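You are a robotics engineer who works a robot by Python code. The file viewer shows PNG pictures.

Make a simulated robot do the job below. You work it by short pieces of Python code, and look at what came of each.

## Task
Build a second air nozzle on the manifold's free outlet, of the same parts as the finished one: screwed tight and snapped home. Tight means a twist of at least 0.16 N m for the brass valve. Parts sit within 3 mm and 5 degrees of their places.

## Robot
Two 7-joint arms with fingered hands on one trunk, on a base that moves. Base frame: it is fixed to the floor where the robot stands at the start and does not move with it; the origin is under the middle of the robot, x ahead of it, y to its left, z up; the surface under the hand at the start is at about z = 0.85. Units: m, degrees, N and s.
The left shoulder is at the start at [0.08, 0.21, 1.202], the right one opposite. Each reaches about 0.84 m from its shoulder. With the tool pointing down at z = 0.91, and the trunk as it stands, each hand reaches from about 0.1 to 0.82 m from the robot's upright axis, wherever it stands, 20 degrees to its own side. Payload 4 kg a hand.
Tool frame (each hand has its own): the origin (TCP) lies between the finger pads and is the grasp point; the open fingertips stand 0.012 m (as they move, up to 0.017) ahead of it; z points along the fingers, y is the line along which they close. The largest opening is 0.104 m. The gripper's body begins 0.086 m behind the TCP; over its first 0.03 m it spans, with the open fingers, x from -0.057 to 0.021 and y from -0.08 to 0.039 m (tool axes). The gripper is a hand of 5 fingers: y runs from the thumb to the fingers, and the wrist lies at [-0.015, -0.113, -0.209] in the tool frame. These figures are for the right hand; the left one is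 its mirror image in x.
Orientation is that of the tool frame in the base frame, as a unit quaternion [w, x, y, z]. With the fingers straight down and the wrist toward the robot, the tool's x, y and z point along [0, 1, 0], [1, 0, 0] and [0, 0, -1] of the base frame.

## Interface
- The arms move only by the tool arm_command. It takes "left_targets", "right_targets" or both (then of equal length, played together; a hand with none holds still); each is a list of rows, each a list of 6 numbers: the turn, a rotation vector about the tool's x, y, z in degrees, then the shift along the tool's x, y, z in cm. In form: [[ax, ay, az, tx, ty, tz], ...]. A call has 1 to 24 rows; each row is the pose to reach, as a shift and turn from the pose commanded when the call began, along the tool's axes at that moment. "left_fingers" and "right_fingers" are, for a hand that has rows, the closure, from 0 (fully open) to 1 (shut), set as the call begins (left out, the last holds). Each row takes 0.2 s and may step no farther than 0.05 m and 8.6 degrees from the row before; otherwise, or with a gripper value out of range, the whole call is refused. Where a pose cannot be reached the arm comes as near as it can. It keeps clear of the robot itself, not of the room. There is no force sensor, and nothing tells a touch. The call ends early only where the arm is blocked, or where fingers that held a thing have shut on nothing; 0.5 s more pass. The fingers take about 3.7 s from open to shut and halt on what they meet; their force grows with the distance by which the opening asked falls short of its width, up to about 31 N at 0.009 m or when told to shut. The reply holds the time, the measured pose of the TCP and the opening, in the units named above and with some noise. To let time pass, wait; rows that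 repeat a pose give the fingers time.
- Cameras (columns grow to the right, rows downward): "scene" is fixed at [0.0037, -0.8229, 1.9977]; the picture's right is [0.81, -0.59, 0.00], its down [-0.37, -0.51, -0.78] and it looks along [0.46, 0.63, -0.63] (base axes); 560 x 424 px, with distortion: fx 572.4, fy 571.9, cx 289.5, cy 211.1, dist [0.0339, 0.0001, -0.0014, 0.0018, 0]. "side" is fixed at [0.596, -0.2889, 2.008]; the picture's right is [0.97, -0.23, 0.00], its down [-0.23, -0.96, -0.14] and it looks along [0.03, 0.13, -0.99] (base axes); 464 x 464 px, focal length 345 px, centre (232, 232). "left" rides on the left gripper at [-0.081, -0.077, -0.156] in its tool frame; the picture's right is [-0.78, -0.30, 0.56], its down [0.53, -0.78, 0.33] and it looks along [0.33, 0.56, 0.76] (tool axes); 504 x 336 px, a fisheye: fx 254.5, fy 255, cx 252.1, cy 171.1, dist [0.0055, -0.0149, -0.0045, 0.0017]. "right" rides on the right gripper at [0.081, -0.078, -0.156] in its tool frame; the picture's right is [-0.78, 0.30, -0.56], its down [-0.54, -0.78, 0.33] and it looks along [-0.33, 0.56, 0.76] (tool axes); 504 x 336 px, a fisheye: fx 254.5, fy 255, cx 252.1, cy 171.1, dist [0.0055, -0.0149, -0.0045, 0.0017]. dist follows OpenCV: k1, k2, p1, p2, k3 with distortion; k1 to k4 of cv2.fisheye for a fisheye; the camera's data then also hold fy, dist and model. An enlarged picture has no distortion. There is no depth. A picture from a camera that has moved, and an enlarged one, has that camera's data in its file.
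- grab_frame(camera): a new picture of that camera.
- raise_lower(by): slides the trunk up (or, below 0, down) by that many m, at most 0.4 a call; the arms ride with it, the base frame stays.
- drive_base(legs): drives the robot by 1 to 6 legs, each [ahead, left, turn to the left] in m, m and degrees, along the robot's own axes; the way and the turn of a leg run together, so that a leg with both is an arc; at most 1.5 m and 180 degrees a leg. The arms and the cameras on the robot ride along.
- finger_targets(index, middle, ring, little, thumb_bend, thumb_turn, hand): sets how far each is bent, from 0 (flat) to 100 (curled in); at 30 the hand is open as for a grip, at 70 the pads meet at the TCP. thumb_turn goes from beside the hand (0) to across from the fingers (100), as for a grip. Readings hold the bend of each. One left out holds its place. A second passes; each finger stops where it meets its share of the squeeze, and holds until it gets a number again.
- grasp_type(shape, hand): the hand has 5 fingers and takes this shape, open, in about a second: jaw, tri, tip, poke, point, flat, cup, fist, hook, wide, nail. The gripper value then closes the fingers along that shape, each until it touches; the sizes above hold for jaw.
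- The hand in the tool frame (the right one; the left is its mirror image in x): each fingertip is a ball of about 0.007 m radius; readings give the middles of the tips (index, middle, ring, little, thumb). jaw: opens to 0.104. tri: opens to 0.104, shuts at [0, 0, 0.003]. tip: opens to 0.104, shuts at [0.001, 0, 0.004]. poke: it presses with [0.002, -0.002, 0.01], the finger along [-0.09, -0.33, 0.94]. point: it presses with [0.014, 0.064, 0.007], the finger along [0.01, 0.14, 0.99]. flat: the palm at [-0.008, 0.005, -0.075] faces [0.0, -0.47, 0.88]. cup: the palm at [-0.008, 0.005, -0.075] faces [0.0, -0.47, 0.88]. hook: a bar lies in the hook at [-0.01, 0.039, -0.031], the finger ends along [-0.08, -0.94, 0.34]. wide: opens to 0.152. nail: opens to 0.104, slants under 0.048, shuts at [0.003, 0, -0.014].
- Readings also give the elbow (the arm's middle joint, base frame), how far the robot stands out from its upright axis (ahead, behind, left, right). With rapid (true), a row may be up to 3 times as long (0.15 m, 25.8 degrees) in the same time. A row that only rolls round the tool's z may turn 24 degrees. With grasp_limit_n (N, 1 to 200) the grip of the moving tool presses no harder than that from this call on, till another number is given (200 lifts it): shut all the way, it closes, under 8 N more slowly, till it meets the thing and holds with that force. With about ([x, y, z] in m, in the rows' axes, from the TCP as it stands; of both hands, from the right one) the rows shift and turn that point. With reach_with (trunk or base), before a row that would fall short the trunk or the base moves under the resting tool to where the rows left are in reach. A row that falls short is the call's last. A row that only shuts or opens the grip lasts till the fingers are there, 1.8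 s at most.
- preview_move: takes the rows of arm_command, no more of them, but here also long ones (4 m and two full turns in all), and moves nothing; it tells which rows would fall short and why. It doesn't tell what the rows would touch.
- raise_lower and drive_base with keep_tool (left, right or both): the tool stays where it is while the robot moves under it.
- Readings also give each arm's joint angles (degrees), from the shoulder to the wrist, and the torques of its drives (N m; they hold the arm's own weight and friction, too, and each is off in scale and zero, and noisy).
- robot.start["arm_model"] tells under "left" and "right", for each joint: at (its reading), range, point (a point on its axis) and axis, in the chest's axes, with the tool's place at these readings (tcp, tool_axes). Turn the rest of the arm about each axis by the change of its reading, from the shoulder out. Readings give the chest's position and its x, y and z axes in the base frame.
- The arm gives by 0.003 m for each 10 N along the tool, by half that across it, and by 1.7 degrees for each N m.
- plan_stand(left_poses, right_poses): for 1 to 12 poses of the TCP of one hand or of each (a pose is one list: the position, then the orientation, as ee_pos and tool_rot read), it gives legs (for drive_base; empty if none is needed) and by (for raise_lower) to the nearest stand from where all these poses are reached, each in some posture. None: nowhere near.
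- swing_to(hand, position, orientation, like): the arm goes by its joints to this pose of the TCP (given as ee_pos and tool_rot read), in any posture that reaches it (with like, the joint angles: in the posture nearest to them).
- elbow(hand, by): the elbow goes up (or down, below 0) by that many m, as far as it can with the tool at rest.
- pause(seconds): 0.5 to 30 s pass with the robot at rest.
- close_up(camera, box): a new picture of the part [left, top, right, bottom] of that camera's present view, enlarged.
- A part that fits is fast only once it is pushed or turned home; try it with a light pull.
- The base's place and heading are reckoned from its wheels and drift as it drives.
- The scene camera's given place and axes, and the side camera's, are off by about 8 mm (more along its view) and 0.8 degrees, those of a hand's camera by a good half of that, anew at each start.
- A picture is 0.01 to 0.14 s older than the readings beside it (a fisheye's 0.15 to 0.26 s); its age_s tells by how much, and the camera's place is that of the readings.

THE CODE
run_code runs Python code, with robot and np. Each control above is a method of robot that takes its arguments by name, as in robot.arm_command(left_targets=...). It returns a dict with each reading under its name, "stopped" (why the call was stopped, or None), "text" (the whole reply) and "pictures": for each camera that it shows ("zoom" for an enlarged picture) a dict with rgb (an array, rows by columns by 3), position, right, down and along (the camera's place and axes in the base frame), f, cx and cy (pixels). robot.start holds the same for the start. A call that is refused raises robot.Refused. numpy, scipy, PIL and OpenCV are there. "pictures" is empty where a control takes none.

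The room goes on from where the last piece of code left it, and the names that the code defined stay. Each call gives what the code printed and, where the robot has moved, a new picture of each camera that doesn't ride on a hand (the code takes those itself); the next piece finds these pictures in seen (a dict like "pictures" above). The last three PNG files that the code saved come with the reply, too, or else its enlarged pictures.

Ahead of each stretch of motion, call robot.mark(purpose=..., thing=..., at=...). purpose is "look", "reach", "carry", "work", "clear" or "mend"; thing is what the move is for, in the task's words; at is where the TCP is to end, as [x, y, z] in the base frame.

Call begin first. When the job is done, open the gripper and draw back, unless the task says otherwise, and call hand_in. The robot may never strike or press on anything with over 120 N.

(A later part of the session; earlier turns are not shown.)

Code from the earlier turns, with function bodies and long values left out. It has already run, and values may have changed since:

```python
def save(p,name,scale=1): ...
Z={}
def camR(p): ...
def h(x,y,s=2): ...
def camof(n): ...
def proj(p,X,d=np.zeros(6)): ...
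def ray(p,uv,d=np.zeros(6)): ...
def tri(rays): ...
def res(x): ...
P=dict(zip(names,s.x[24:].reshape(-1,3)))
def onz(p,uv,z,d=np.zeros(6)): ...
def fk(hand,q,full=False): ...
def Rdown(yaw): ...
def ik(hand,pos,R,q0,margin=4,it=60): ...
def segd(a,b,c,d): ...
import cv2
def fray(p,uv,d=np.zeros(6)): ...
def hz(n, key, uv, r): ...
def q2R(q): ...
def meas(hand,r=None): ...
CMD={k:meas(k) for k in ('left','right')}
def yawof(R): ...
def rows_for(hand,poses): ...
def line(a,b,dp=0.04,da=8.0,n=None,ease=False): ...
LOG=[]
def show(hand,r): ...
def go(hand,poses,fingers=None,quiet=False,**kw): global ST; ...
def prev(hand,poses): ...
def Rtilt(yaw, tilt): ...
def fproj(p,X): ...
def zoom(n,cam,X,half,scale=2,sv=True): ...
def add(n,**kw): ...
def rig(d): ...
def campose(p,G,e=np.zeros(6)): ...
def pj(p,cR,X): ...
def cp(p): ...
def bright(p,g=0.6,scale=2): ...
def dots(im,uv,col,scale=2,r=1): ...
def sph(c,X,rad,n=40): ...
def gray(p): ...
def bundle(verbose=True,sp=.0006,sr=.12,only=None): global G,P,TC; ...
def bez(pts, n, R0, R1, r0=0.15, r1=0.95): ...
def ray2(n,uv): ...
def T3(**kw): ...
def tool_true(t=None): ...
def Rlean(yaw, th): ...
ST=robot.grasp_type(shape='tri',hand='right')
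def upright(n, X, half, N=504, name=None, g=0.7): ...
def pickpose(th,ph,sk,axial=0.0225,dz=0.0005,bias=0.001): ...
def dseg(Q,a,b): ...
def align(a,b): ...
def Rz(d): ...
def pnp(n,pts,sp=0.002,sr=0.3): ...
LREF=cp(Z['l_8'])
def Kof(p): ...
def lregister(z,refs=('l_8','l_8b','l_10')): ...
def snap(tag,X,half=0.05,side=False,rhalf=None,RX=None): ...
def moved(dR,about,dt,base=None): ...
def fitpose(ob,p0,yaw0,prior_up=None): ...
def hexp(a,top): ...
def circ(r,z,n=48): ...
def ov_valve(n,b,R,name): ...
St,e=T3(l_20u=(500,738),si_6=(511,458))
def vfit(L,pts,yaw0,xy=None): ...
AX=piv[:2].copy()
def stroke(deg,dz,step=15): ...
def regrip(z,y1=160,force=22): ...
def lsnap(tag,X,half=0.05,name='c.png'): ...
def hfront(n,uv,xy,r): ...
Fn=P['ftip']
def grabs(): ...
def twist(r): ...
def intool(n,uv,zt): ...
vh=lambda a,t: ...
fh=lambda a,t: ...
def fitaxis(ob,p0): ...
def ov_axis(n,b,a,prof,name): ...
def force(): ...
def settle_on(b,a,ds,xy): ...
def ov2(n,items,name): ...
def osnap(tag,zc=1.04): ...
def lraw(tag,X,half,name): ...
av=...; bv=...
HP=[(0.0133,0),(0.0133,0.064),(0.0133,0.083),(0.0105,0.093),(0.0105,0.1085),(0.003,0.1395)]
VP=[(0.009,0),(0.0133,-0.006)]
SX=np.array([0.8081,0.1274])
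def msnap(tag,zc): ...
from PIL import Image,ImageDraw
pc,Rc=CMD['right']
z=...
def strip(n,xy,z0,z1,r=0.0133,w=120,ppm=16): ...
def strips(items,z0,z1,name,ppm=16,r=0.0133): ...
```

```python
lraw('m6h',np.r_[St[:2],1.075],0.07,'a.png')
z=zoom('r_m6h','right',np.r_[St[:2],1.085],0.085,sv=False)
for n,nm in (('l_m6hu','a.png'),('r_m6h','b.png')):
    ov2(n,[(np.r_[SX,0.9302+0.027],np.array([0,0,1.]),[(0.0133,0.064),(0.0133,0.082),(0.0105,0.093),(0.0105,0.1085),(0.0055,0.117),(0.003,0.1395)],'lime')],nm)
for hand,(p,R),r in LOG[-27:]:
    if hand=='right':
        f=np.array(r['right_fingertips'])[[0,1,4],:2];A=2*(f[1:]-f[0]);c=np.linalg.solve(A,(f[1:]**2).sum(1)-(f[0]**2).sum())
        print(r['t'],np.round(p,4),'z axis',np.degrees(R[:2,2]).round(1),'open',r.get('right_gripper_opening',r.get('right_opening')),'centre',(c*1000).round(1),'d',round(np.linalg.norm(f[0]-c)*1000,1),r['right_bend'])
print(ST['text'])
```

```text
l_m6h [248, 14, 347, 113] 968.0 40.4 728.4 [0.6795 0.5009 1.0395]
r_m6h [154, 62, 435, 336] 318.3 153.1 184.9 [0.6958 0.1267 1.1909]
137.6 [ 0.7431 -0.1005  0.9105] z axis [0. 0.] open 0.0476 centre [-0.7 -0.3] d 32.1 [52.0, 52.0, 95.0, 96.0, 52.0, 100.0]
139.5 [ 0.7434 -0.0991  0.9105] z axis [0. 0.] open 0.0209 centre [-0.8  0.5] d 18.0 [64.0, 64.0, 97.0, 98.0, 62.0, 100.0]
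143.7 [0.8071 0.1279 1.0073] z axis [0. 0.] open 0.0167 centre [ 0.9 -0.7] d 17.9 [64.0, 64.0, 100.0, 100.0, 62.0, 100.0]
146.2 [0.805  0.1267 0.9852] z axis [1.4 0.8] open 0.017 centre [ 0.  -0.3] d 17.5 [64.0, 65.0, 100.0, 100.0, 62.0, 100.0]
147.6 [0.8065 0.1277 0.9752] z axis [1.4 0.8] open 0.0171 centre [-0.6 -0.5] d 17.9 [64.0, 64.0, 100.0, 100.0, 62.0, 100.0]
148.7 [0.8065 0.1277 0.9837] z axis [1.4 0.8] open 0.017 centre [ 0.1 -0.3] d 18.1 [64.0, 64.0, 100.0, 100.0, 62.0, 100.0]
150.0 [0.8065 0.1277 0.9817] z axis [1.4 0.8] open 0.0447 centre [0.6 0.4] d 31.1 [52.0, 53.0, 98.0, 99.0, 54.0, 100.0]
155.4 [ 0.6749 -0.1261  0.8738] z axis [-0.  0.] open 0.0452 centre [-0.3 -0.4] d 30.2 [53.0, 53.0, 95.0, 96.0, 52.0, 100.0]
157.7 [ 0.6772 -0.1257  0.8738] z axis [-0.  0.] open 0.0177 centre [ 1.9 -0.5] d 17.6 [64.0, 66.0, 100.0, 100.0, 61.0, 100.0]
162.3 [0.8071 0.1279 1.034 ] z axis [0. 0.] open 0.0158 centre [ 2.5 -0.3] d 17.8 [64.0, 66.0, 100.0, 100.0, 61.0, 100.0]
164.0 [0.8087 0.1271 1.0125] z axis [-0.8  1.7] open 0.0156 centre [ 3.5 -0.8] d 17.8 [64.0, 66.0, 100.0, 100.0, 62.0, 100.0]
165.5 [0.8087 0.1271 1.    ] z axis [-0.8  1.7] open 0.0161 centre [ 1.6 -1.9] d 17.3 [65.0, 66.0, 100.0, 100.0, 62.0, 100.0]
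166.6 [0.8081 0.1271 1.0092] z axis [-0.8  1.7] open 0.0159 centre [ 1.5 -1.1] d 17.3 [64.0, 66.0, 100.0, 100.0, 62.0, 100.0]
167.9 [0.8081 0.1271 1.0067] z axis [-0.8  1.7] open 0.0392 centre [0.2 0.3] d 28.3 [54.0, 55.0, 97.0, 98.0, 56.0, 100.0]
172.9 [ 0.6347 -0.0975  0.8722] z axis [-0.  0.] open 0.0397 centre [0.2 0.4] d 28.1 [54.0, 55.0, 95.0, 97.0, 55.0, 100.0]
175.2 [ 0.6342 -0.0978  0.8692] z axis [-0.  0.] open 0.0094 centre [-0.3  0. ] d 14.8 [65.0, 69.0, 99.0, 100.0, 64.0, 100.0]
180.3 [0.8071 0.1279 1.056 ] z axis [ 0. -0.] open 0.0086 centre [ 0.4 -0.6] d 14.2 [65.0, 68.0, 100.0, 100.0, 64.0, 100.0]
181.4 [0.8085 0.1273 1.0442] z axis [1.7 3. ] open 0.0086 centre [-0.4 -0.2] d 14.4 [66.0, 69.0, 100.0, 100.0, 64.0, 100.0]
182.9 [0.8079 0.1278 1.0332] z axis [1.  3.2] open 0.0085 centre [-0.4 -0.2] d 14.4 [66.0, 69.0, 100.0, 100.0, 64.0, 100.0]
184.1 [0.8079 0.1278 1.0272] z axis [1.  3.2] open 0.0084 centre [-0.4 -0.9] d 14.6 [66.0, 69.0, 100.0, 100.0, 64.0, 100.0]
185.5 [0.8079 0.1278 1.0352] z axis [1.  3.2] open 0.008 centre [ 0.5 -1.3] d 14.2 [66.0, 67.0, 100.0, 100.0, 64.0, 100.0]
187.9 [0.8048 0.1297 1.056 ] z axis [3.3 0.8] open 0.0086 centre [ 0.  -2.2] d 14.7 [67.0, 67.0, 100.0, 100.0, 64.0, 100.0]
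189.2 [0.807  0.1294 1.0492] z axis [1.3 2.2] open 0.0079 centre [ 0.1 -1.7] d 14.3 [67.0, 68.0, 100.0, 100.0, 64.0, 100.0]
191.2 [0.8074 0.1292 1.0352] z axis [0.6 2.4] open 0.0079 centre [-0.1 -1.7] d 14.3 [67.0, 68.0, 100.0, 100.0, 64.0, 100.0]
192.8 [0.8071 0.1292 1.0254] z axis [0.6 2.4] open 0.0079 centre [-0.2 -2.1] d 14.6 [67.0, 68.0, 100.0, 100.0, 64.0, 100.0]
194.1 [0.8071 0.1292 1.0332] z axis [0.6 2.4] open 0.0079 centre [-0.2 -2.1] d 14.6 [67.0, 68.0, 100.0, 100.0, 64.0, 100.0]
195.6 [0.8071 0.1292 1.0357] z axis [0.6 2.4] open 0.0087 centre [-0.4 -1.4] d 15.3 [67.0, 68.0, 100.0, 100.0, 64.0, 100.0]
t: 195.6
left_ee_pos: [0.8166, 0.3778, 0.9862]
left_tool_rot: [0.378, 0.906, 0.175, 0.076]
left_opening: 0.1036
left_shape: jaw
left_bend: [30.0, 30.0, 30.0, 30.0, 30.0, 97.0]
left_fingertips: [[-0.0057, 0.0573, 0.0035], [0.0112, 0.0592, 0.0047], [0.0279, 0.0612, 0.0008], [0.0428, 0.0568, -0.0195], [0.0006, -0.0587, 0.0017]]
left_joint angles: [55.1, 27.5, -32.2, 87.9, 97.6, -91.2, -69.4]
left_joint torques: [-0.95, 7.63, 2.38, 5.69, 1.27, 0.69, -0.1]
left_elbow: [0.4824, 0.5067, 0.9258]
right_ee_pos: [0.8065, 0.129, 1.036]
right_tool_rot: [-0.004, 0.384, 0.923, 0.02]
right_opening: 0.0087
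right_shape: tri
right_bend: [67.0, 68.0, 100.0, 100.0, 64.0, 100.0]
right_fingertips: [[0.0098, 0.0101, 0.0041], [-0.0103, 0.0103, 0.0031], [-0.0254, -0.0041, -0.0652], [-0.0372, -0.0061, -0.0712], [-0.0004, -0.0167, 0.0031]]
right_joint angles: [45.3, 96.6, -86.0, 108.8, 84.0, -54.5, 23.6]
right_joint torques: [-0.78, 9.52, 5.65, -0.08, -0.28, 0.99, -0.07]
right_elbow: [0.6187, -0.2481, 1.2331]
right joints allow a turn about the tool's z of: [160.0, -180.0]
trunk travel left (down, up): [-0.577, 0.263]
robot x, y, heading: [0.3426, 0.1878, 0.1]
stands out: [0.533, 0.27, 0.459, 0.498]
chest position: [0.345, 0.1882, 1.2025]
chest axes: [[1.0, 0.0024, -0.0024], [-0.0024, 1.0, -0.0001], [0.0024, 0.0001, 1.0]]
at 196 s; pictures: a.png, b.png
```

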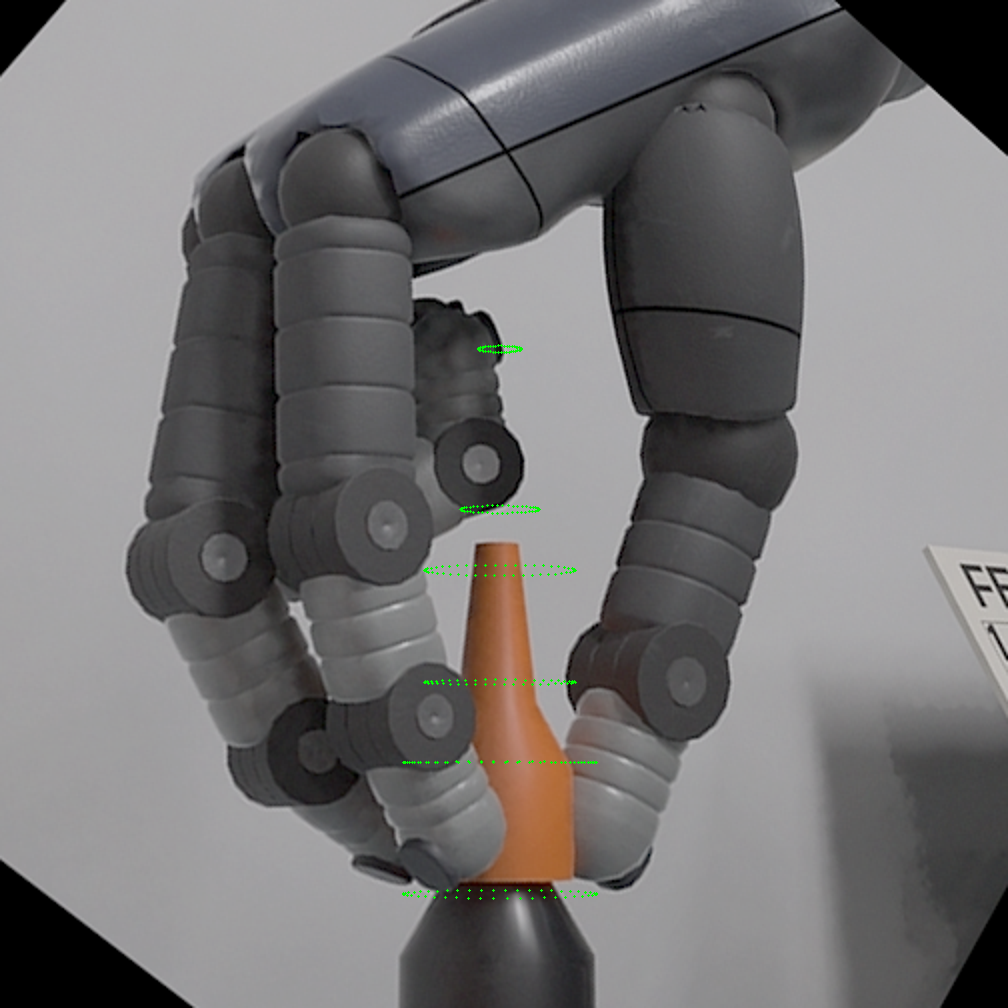

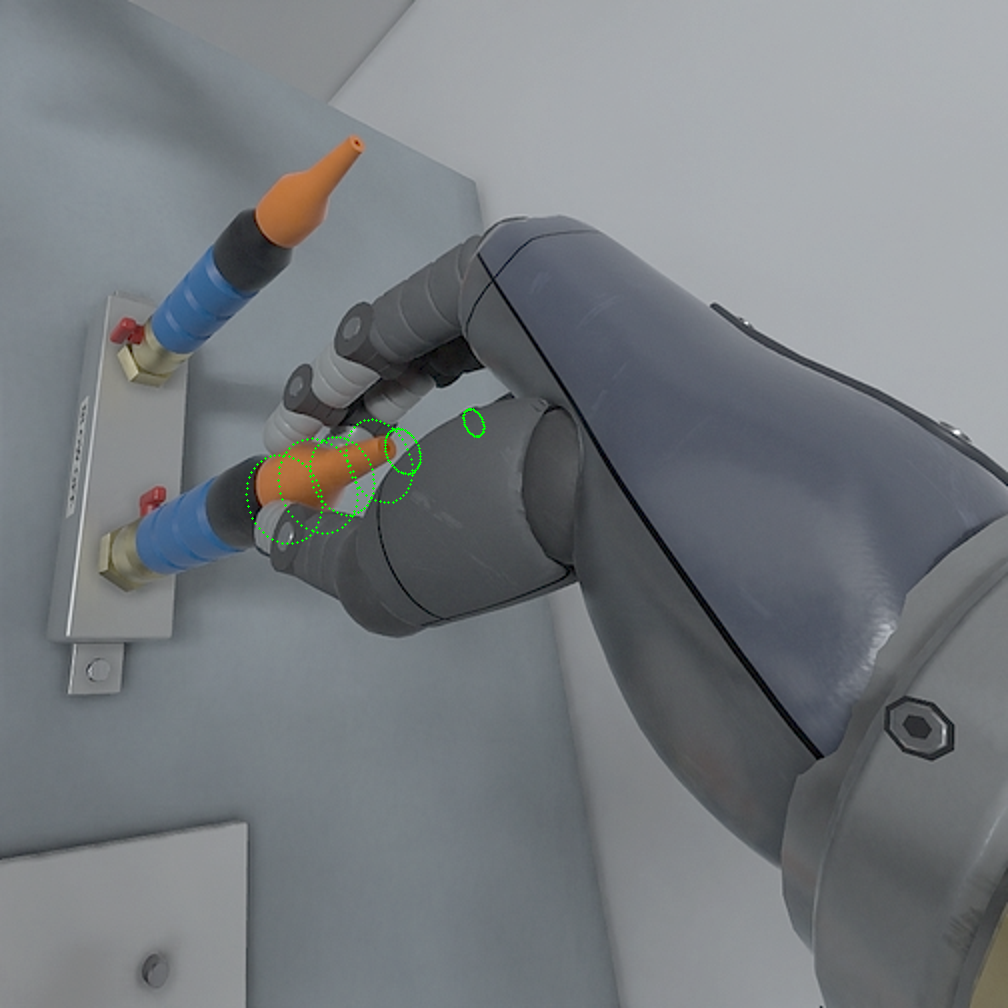

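```python
pc,Rc=CMD['right']
robot.mark(purpose="mend",thing="blue hose, with adapter and tip, on the brass valve",at=[float(AX[0]),float(AX[1]),1.0062])
r=go('right',[(pc-[0,0,d],Rc) for d in (0.002,0.0038,0.0042)],quiet=True)
pc,Rc=CMD['right']
r=go('right',[(pc,Rc)],fingers=0.62)
lraw('m7',np.r_[St[:2],0.987],0.09,'a.png')
lraw('m7t',np.r_[St[:2],1.035],0.043,'b.png')
z=zoom('r_m7z','right',np.r_[St[:2],0.994],0.062,sv=False);bright(z).save('c.png')
print(ST['right_fingertips'],ST['right_bend'])
```

```text
t=197.9 right pos [0.807  0.1296 1.0306] err_mm [-0.1  0.4 -0.9] rot_err [-0.01  0.25 -0.06] yaw 44.9 open 0.0384 stopped None
   q [45.4, 96.1, -86.6, 109.0, 83.3, -54.2, 23.7] tau [-0.51, 9.16, 5.66, -0.06, -0.24, 0.96, -0.1] chest z 1.2025
l_m7 [269, 47, 395, 173] 800.0 -53.4 490.0 [0.6795 0.501  1.0394]
l_m7t [283, 54, 344, 115] 1709.2 -203.7 888.0 [0.6795 0.501  1.0394]
r_m7z [156, 159, 297, 300] 793.0 347.9 39.5 [0.695  0.1259 1.1866]
[[0.0093, 0.0274, 0.0043], [-0.0098, 0.027, 0.0042], [-0.0258, -0.0066, -0.0557], [-0.037, -0.0072, -0.063], [0.0003, -0.0285, 0.0027]] [55.0, 55.0, 95.0, 97.0, 56.0, 100.0]
at 198 s; pictures: scene, side, a.png, b.png, c.png
```

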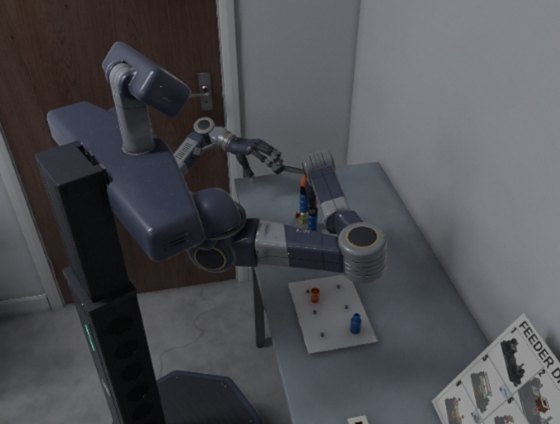

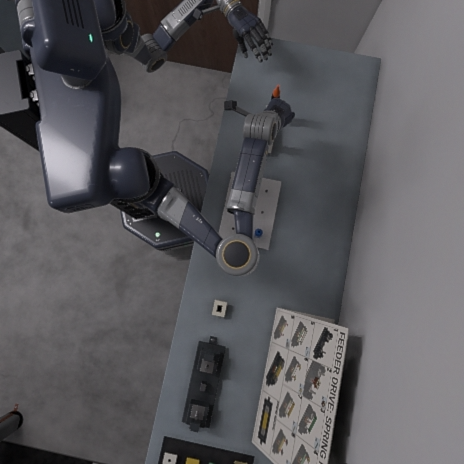

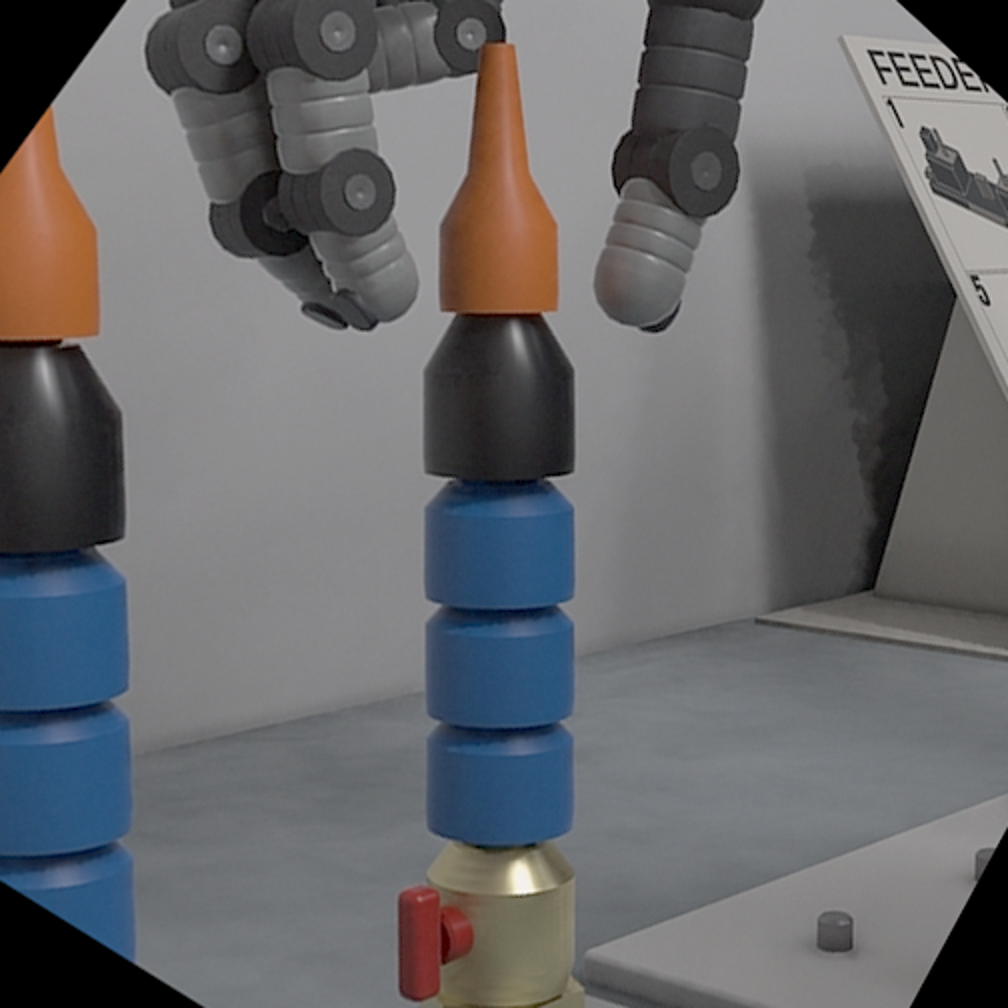

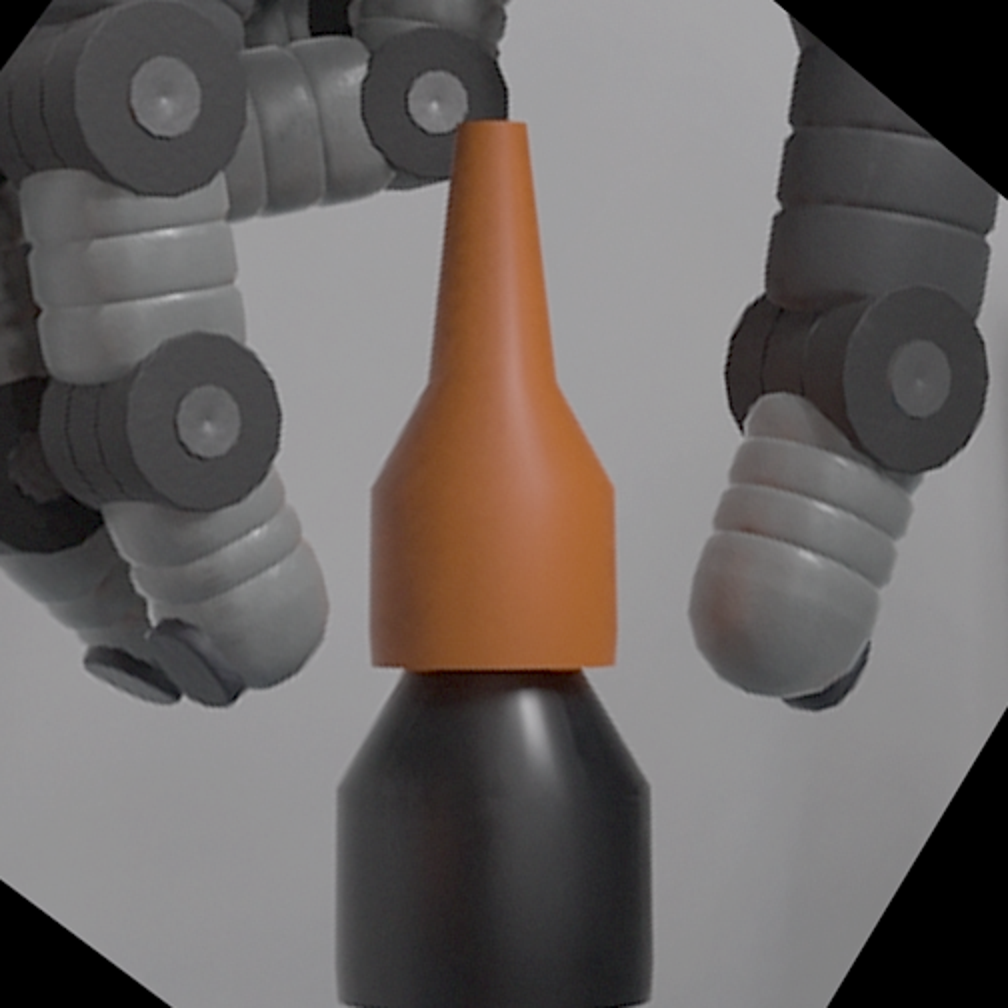

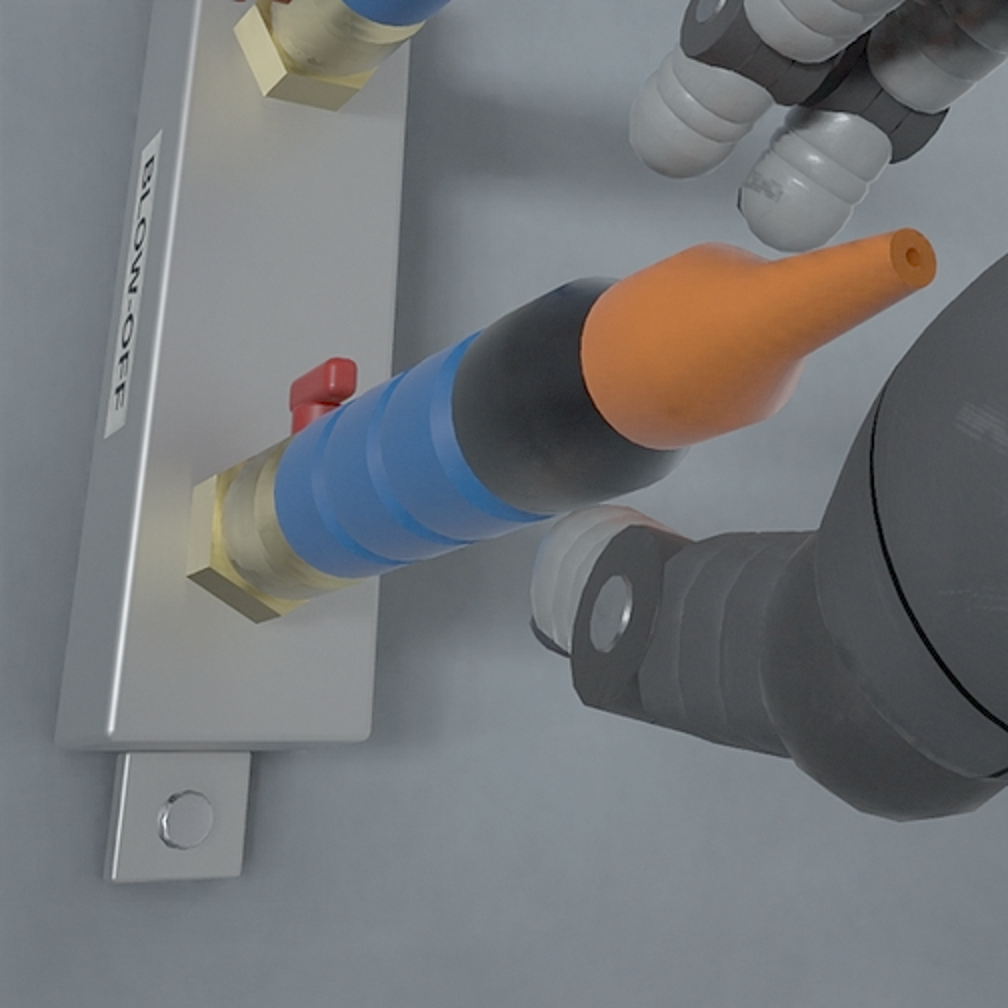

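```python
pc,Rc=CMD['right']
g=np.array([0.8075,0.1282,1.0358])
robot.mark(purpose="mend",thing="pointed orange tip",at=[float(v) for v in g])
r=go('right',[(pc+(g-pc)*u,Rc) for u in (0.5,1,1,1,1,1,1)],fingers=1.0,grasp_limit_n=12)
lraw('m8',np.r_[St[:2],0.987],0.09,'a.png')
lraw('m8t',np.r_[St[:2],1.035],0.043,'b.png')
z=zoom('r_m8z','right',np.r_[St[:2],0.994],0.062,sv=False);bright(z).save('c.png')
def gripinfo():
    f=np.array(ST['right_fingertips'])[[0,1,4],:2];A=2*(f[1:]-f[0]);c=np.linalg.solve(A,(f[1:]**2).sum(1)-(f[0]**2).sum())
    print('centre',(c*1000).round(1),'d',round(np.linalg.norm(f[0]-c)*1000,1),ST['right_bend'])
gripinfo();force()
```

```text
t=199.8 right pos [0.8074 0.1286 1.0362] err_mm [-0.1  0.4  0.4] rot_err [-0.01  0.25 -0.06] yaw 44.9 open 0.0105 stopped None
   q [45.5, 96.4, -85.9, 108.9, 84.1, -54.7, 23.3] tau [-0.72, 9.08, 5.77, -0.21, -0.3, 1.09, -0.07] chest z 1.2025
l_m8 [269, 47, 395, 173] 800.0 -53.4 490.0 [0.6795 0.501  1.0394]
l_m8t [283, 54, 344, 115] 1709.2 -203.7 888.0 [0.6795 0.501  1.0394]
r_m8z [153, 161, 292, 300] 800.7 363.9 33.2 [0.696  0.1256 1.1913]
centre [-0.6  0.7] d 14.8 [65.0, 65.0, 98.0, 99.0, 66.0, 100.0]
force by hand [-0.6 -0.7  1.2]
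at 200 s; pictures: scene, side, a.png, b.png, c.png
```

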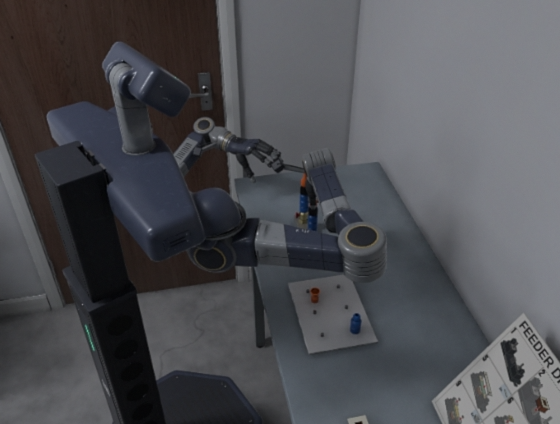

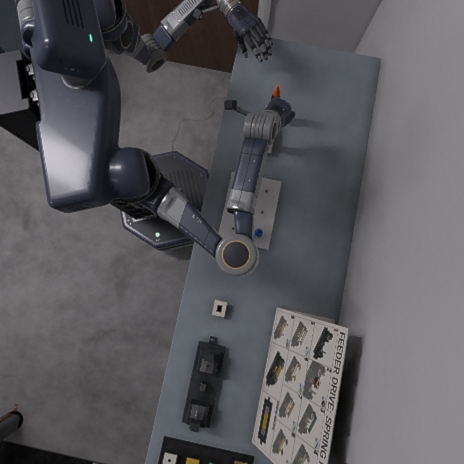

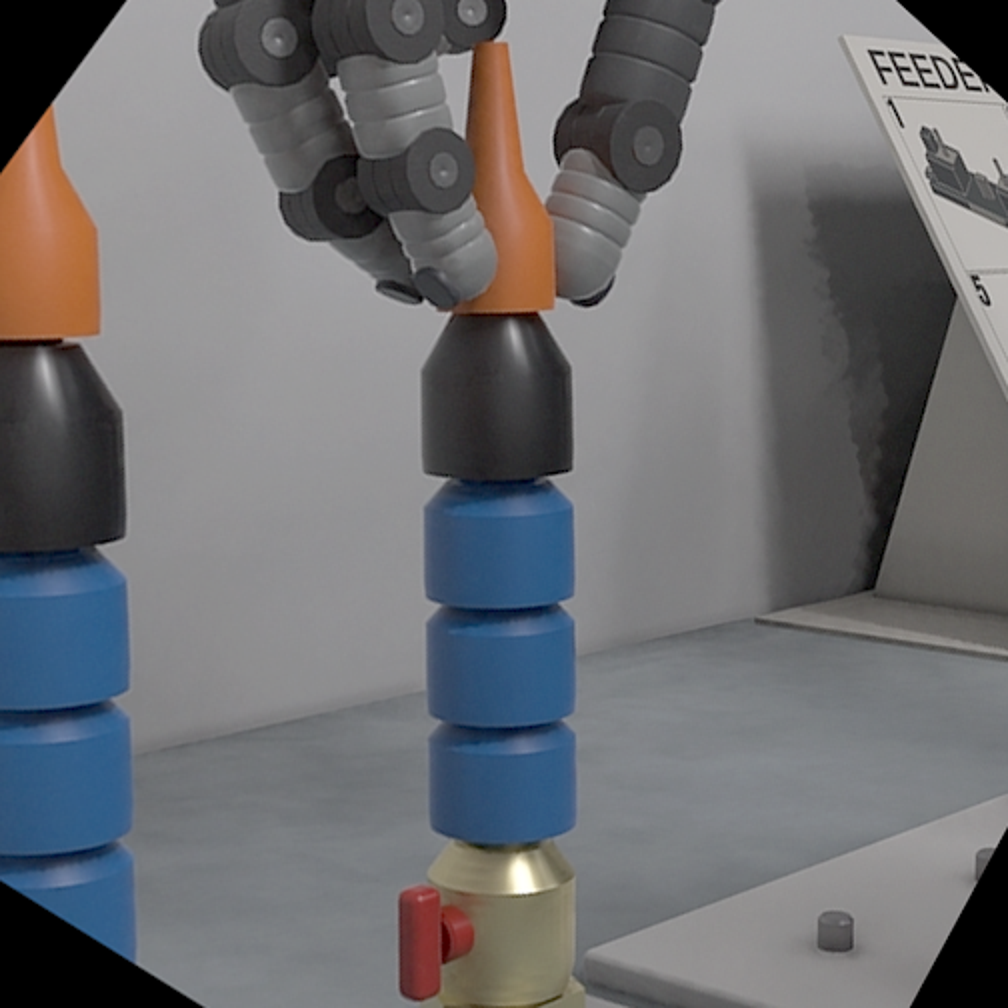

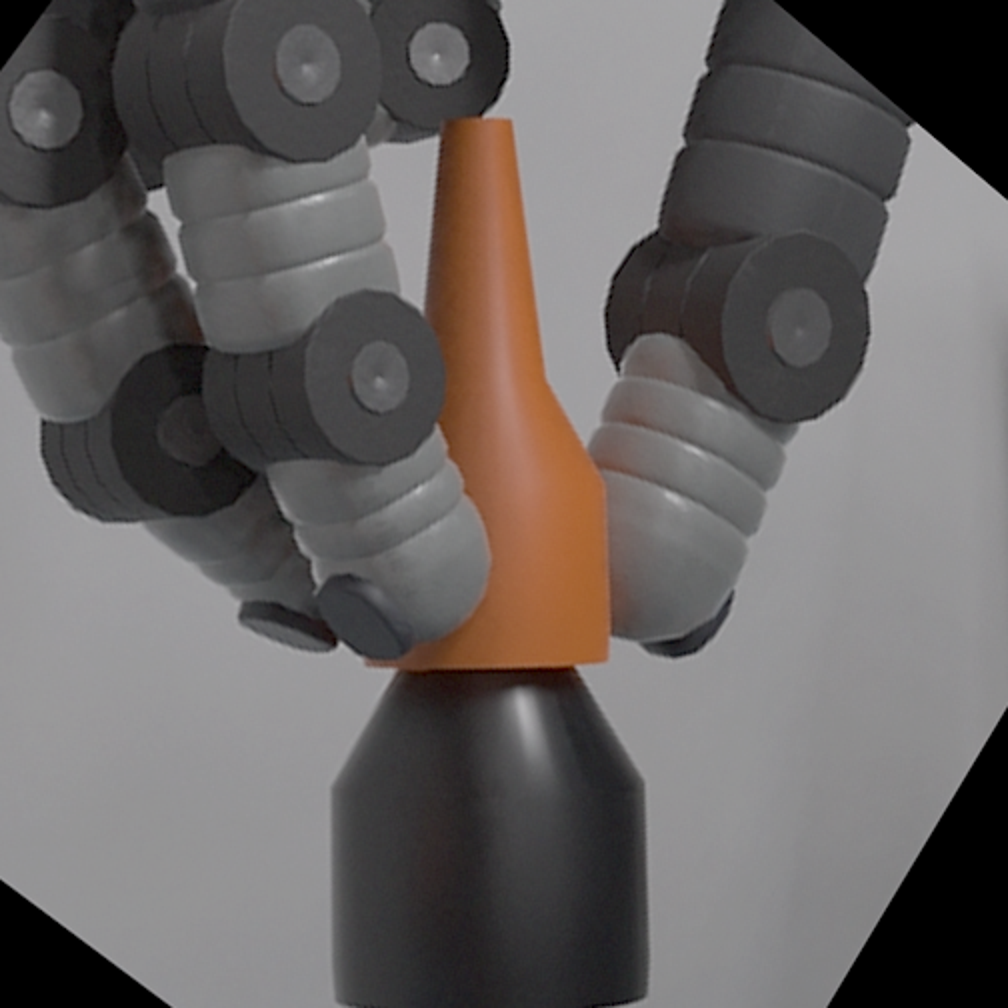

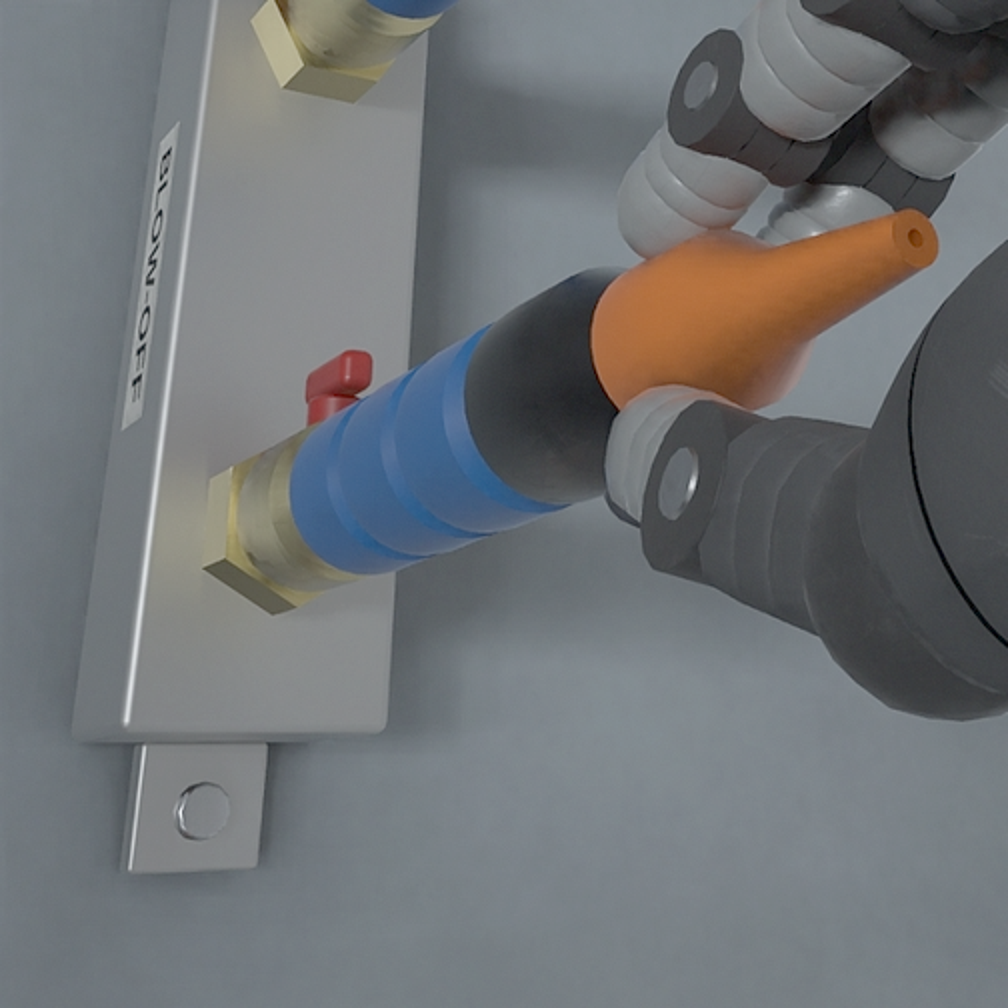

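```python
pc,Rc=CMD['right']
robot.mark(purpose="mend",thing="pointed orange tip",at=[float(v) for v in pc+[0,0,0.05]])
r=go('right',[(pc+[-0.0004,-0.0003,d],Rc) for d in (0.001,0.003,0.006,0.011,0.018,0.028,0.039,0.047,0.05,0.05)]);force();gripinfo()
lraw('m9',np.r_[St[:2],1.015],0.115,'a.png')
lraw('m9t',np.r_[St[:2],1.075],0.05,'b.png')
z=zoom('r_m9z','right',np.r_[St[:2]+[0,0.008],1.02],0.08,sv=False);bright(z).save('c.png')
```

```text
t=202.0 right pos [0.8077 0.1282 1.0873] err_mm [0.6 0.3 1.5] rot_err [-0.09  0.04 -0.07] yaw 44.9 open 0.0104 stopped None
   q [45.4, 100.4, -78.0, 106.6, 91.3, -60.9, 21.2] tau [-1.16, 9.41, 6.13, -0.81, -0.29, 0.97, -0.09] chest z 1.2022
force by hand [-0.8 -1.   1.7]
centre [-0.3  0.8] d 15.0 [65.0, 66.0, 100.0, 100.0, 66.0, 100.0]
l_m9 [240, 13, 403, 176] 582.3 32.7 491.2 [0.6795 0.5009 1.0393]
l_m9t [262, 28, 333, 98] 1398.7 -35.9 916.2 [0.6795 0.5009 1.0393]
r_m9z [127, 144, 291, 308] 650.1 392.4 75.2 [0.6954 0.1241 1.2413]
at 202 s; pictures: scene, side, a.png, b.png, c.png
```

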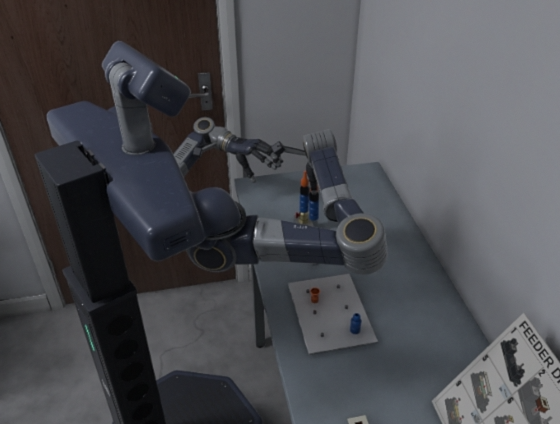

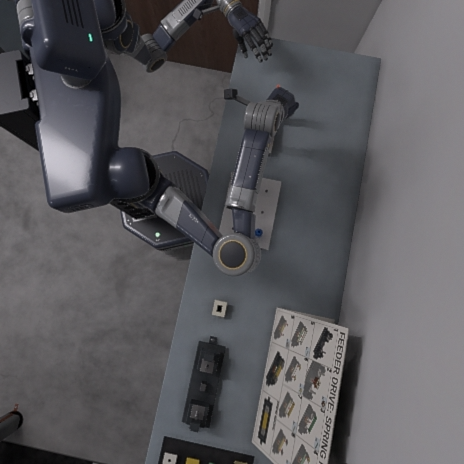

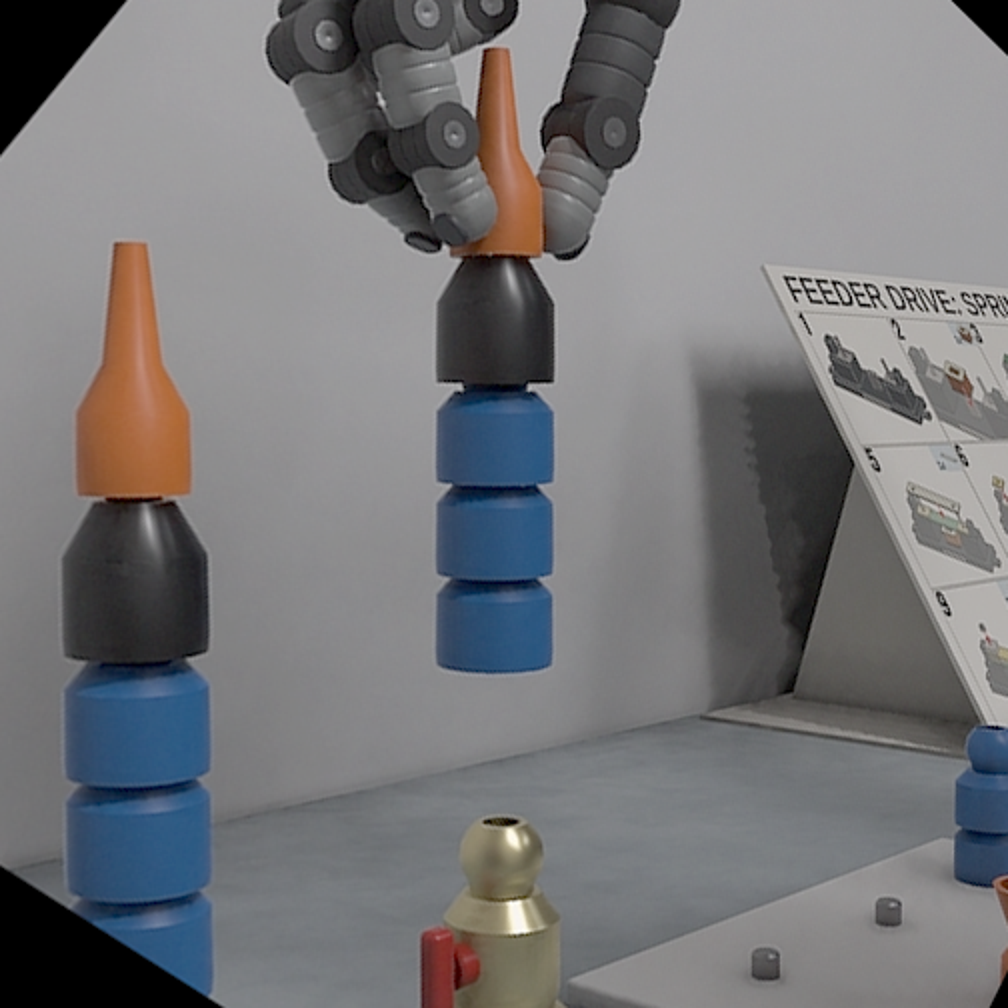

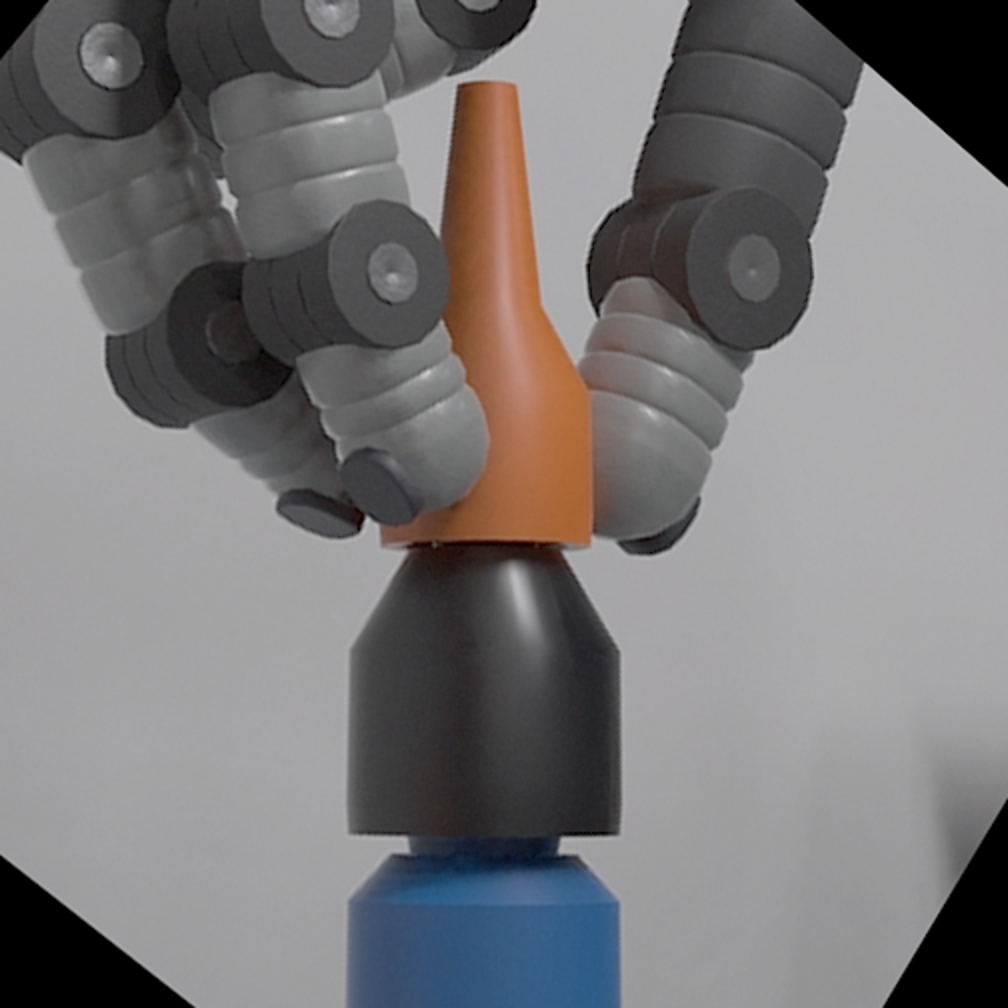

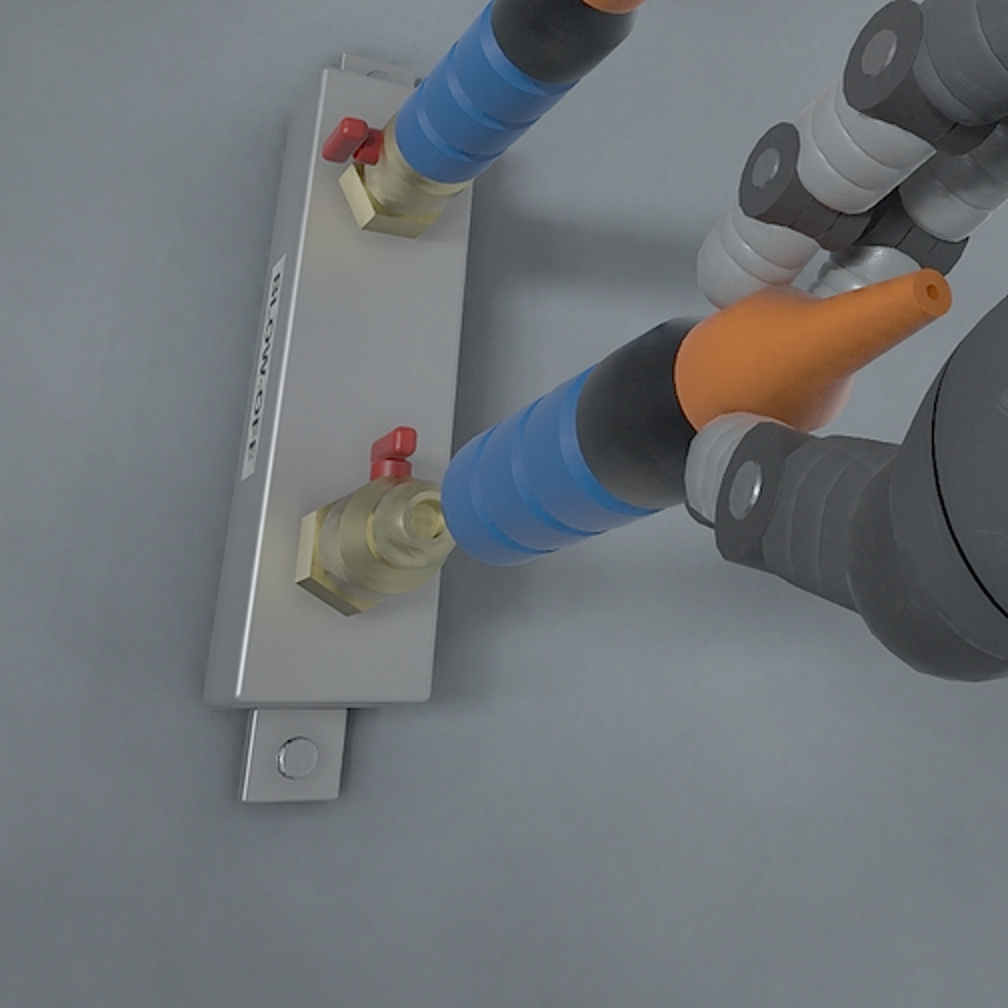

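```python
pnp('r_m9z',[(vh(60,0),(301,519)),(vh(60,1),(317,511)),(vh(120,0),(295,581)),(vh(120,1),(310,574)),(vh(180,0),(346,615)),(vh(180,1),(362,610)),(fh(0,0),(338,179)),(fh(0,1),(354,163)),(fh(60,0),(361,229)),(fh(60,1),(375,213)),(fh(120,0),(413,239)),(fh(120,1),(429,224)),(P['bolt'],(299,757))])
bh,ah=fitaxis([('l_m9tu','pt',0.1393,[(487,83)]),('l_m9tu','sil',0.0133,[(350,655),(349,830),(620,655),(620,830),(347,1000),(619,1000)]),('l_m9u','sil',0.0133,[(437,660),(552,660),(437,595),(552,595)]),('l_m9u','rim',(0.0133,0),[(494,672)]),('l_m9tu','rim',(0.0105,0.093),[(381,545),(591,546)]),
 ('r_m9z','pt',0.1393,[(933,293)]),('r_m9z','rim',(0.0105,0.093),[(675,372),(680,404),(686,339)]),('r_m9z','rim',(0.0133,0.064),[(575,424),(583,388),(587,469),(617,500)]),
 ('r_m9z','rim',(0.0133,0),[(440,494),(447,466),(447,529),(464,553),(487,565)])],np.r_[St[:2],0.978])
ov2('r_m9z',[(bh,ah,HP,'lime'),(bv,av,VP+[(0.0043,0.0173)],'red')],'a.png')
print('mouth off',(bh[:2]-SX)*1000,'grip off',((bh+ah*0.103)[:2]-SX)*1000, tool_true()[0])
print(T3(r_m9z=(425,516),l_m9u=(501,822)))
```

```text
pnp [-0.74 -2.27  1.27] [ 0.1  -0.07  0.  ] rms 0.5
base [0.8102 0.1256 0.9779] off mm [ 2.67 -2.05] tilt [-0.39  0.96] rms 0.99
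mouth off [ 2.0846 -1.8362] grip off [ 1.384  -0.1067] [0.807  0.1259 1.0886]
(array([0.8075, 0.1285, 0.9415]), [0.3, 0.3])
at 202 s; pictures: a.png
```

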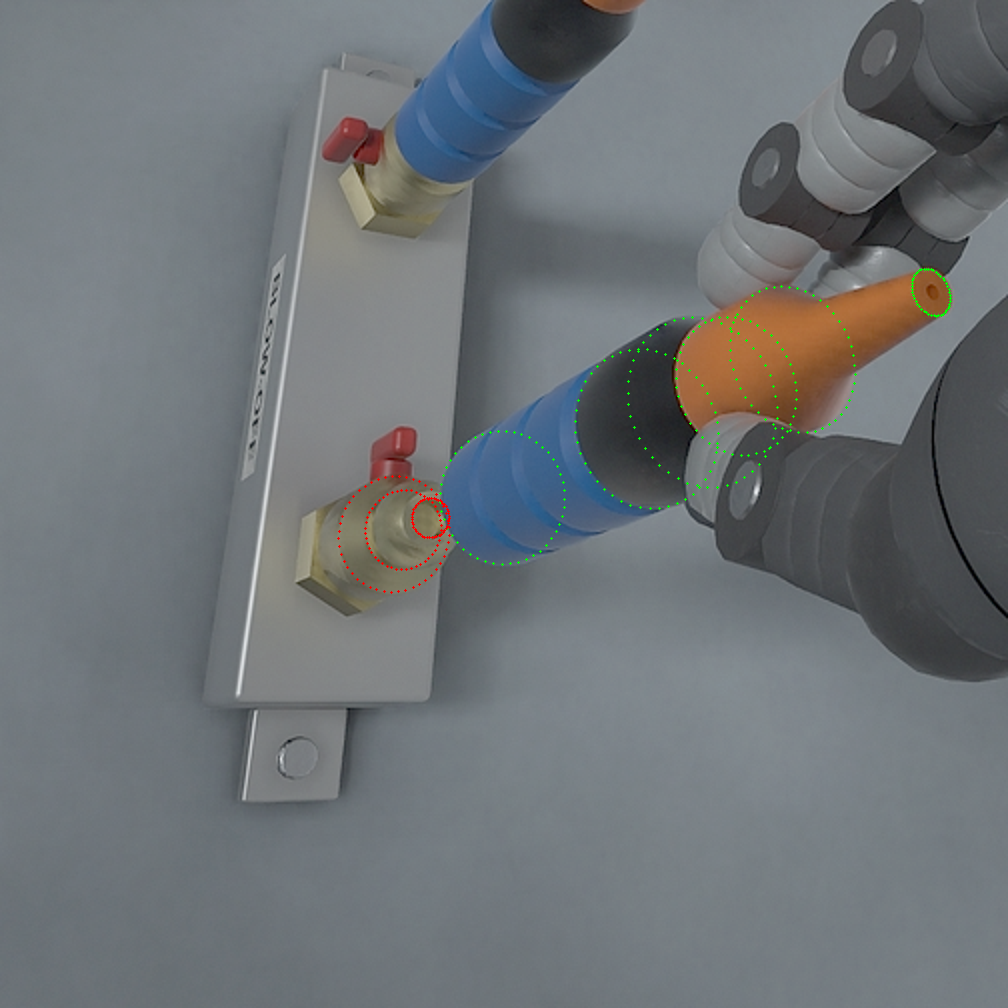

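```python
SX2=np.array([0.8080,0.1276])
ps=settle_on(bh,ah,[0.003,0.011,0.021,0.029,0.034,0.0355,0.0355],SX2)
robot.mark(purpose="mend",thing="blue hose, with adapter and tip, on the brass valve",at=[float(v) for v in ps[-1][0]-[0,0,0.016]])
r=go('right',ps);TAU0=np.array(ST['right_joint torques'])
def msnap(tag,zc):
    lraw(tag,np.r_[St[:2],zc+0.012],0.09,'a.png')
    lraw(tag+'v',np.r_[St[:2],0.93],0.04,'b.png')
    z=zoom('r_'+tag+'z','right',np.r_[St[:2],zc+0.012],0.062,sv=False);bright(z).save('c.png')
    gripinfo()
msnap('n1',0.99)
```

```text
t=203.5 right pos [0.8059 0.1289 1.0504] err_mm [0.3 0.8 0.1] rot_err [-0.35 -0.14 -0.17] yaw 44.8 open 0.0105 stopped None
   q [45.9, 95.8, -82.6, 108.7, 85.5, -57.4, 22.4] tau [-0.66, 8.99, 5.95, -0.13, -0.32, 1.09, -0.03] chest z 1.2023
l_n1 [263, 38, 390, 165] 795.5 -34.2 520.4 [0.6795 0.5009 1.0395]
l_n1v [324, 113, 379, 168] 1880.1 -543.0 501.9 [0.6795 0.5009 1.0395]
r_n1z [153, 163, 288, 299] 818.2 373.3 27.2 [0.6956 0.1227 1.2058]
centre [-1.1  0.8] d 15.5 [65.0, 66.0, 100.0, 100.0, 66.0, 100.0]
at 204 s; pictures: scene, side, a.png, b.png, c.png
```

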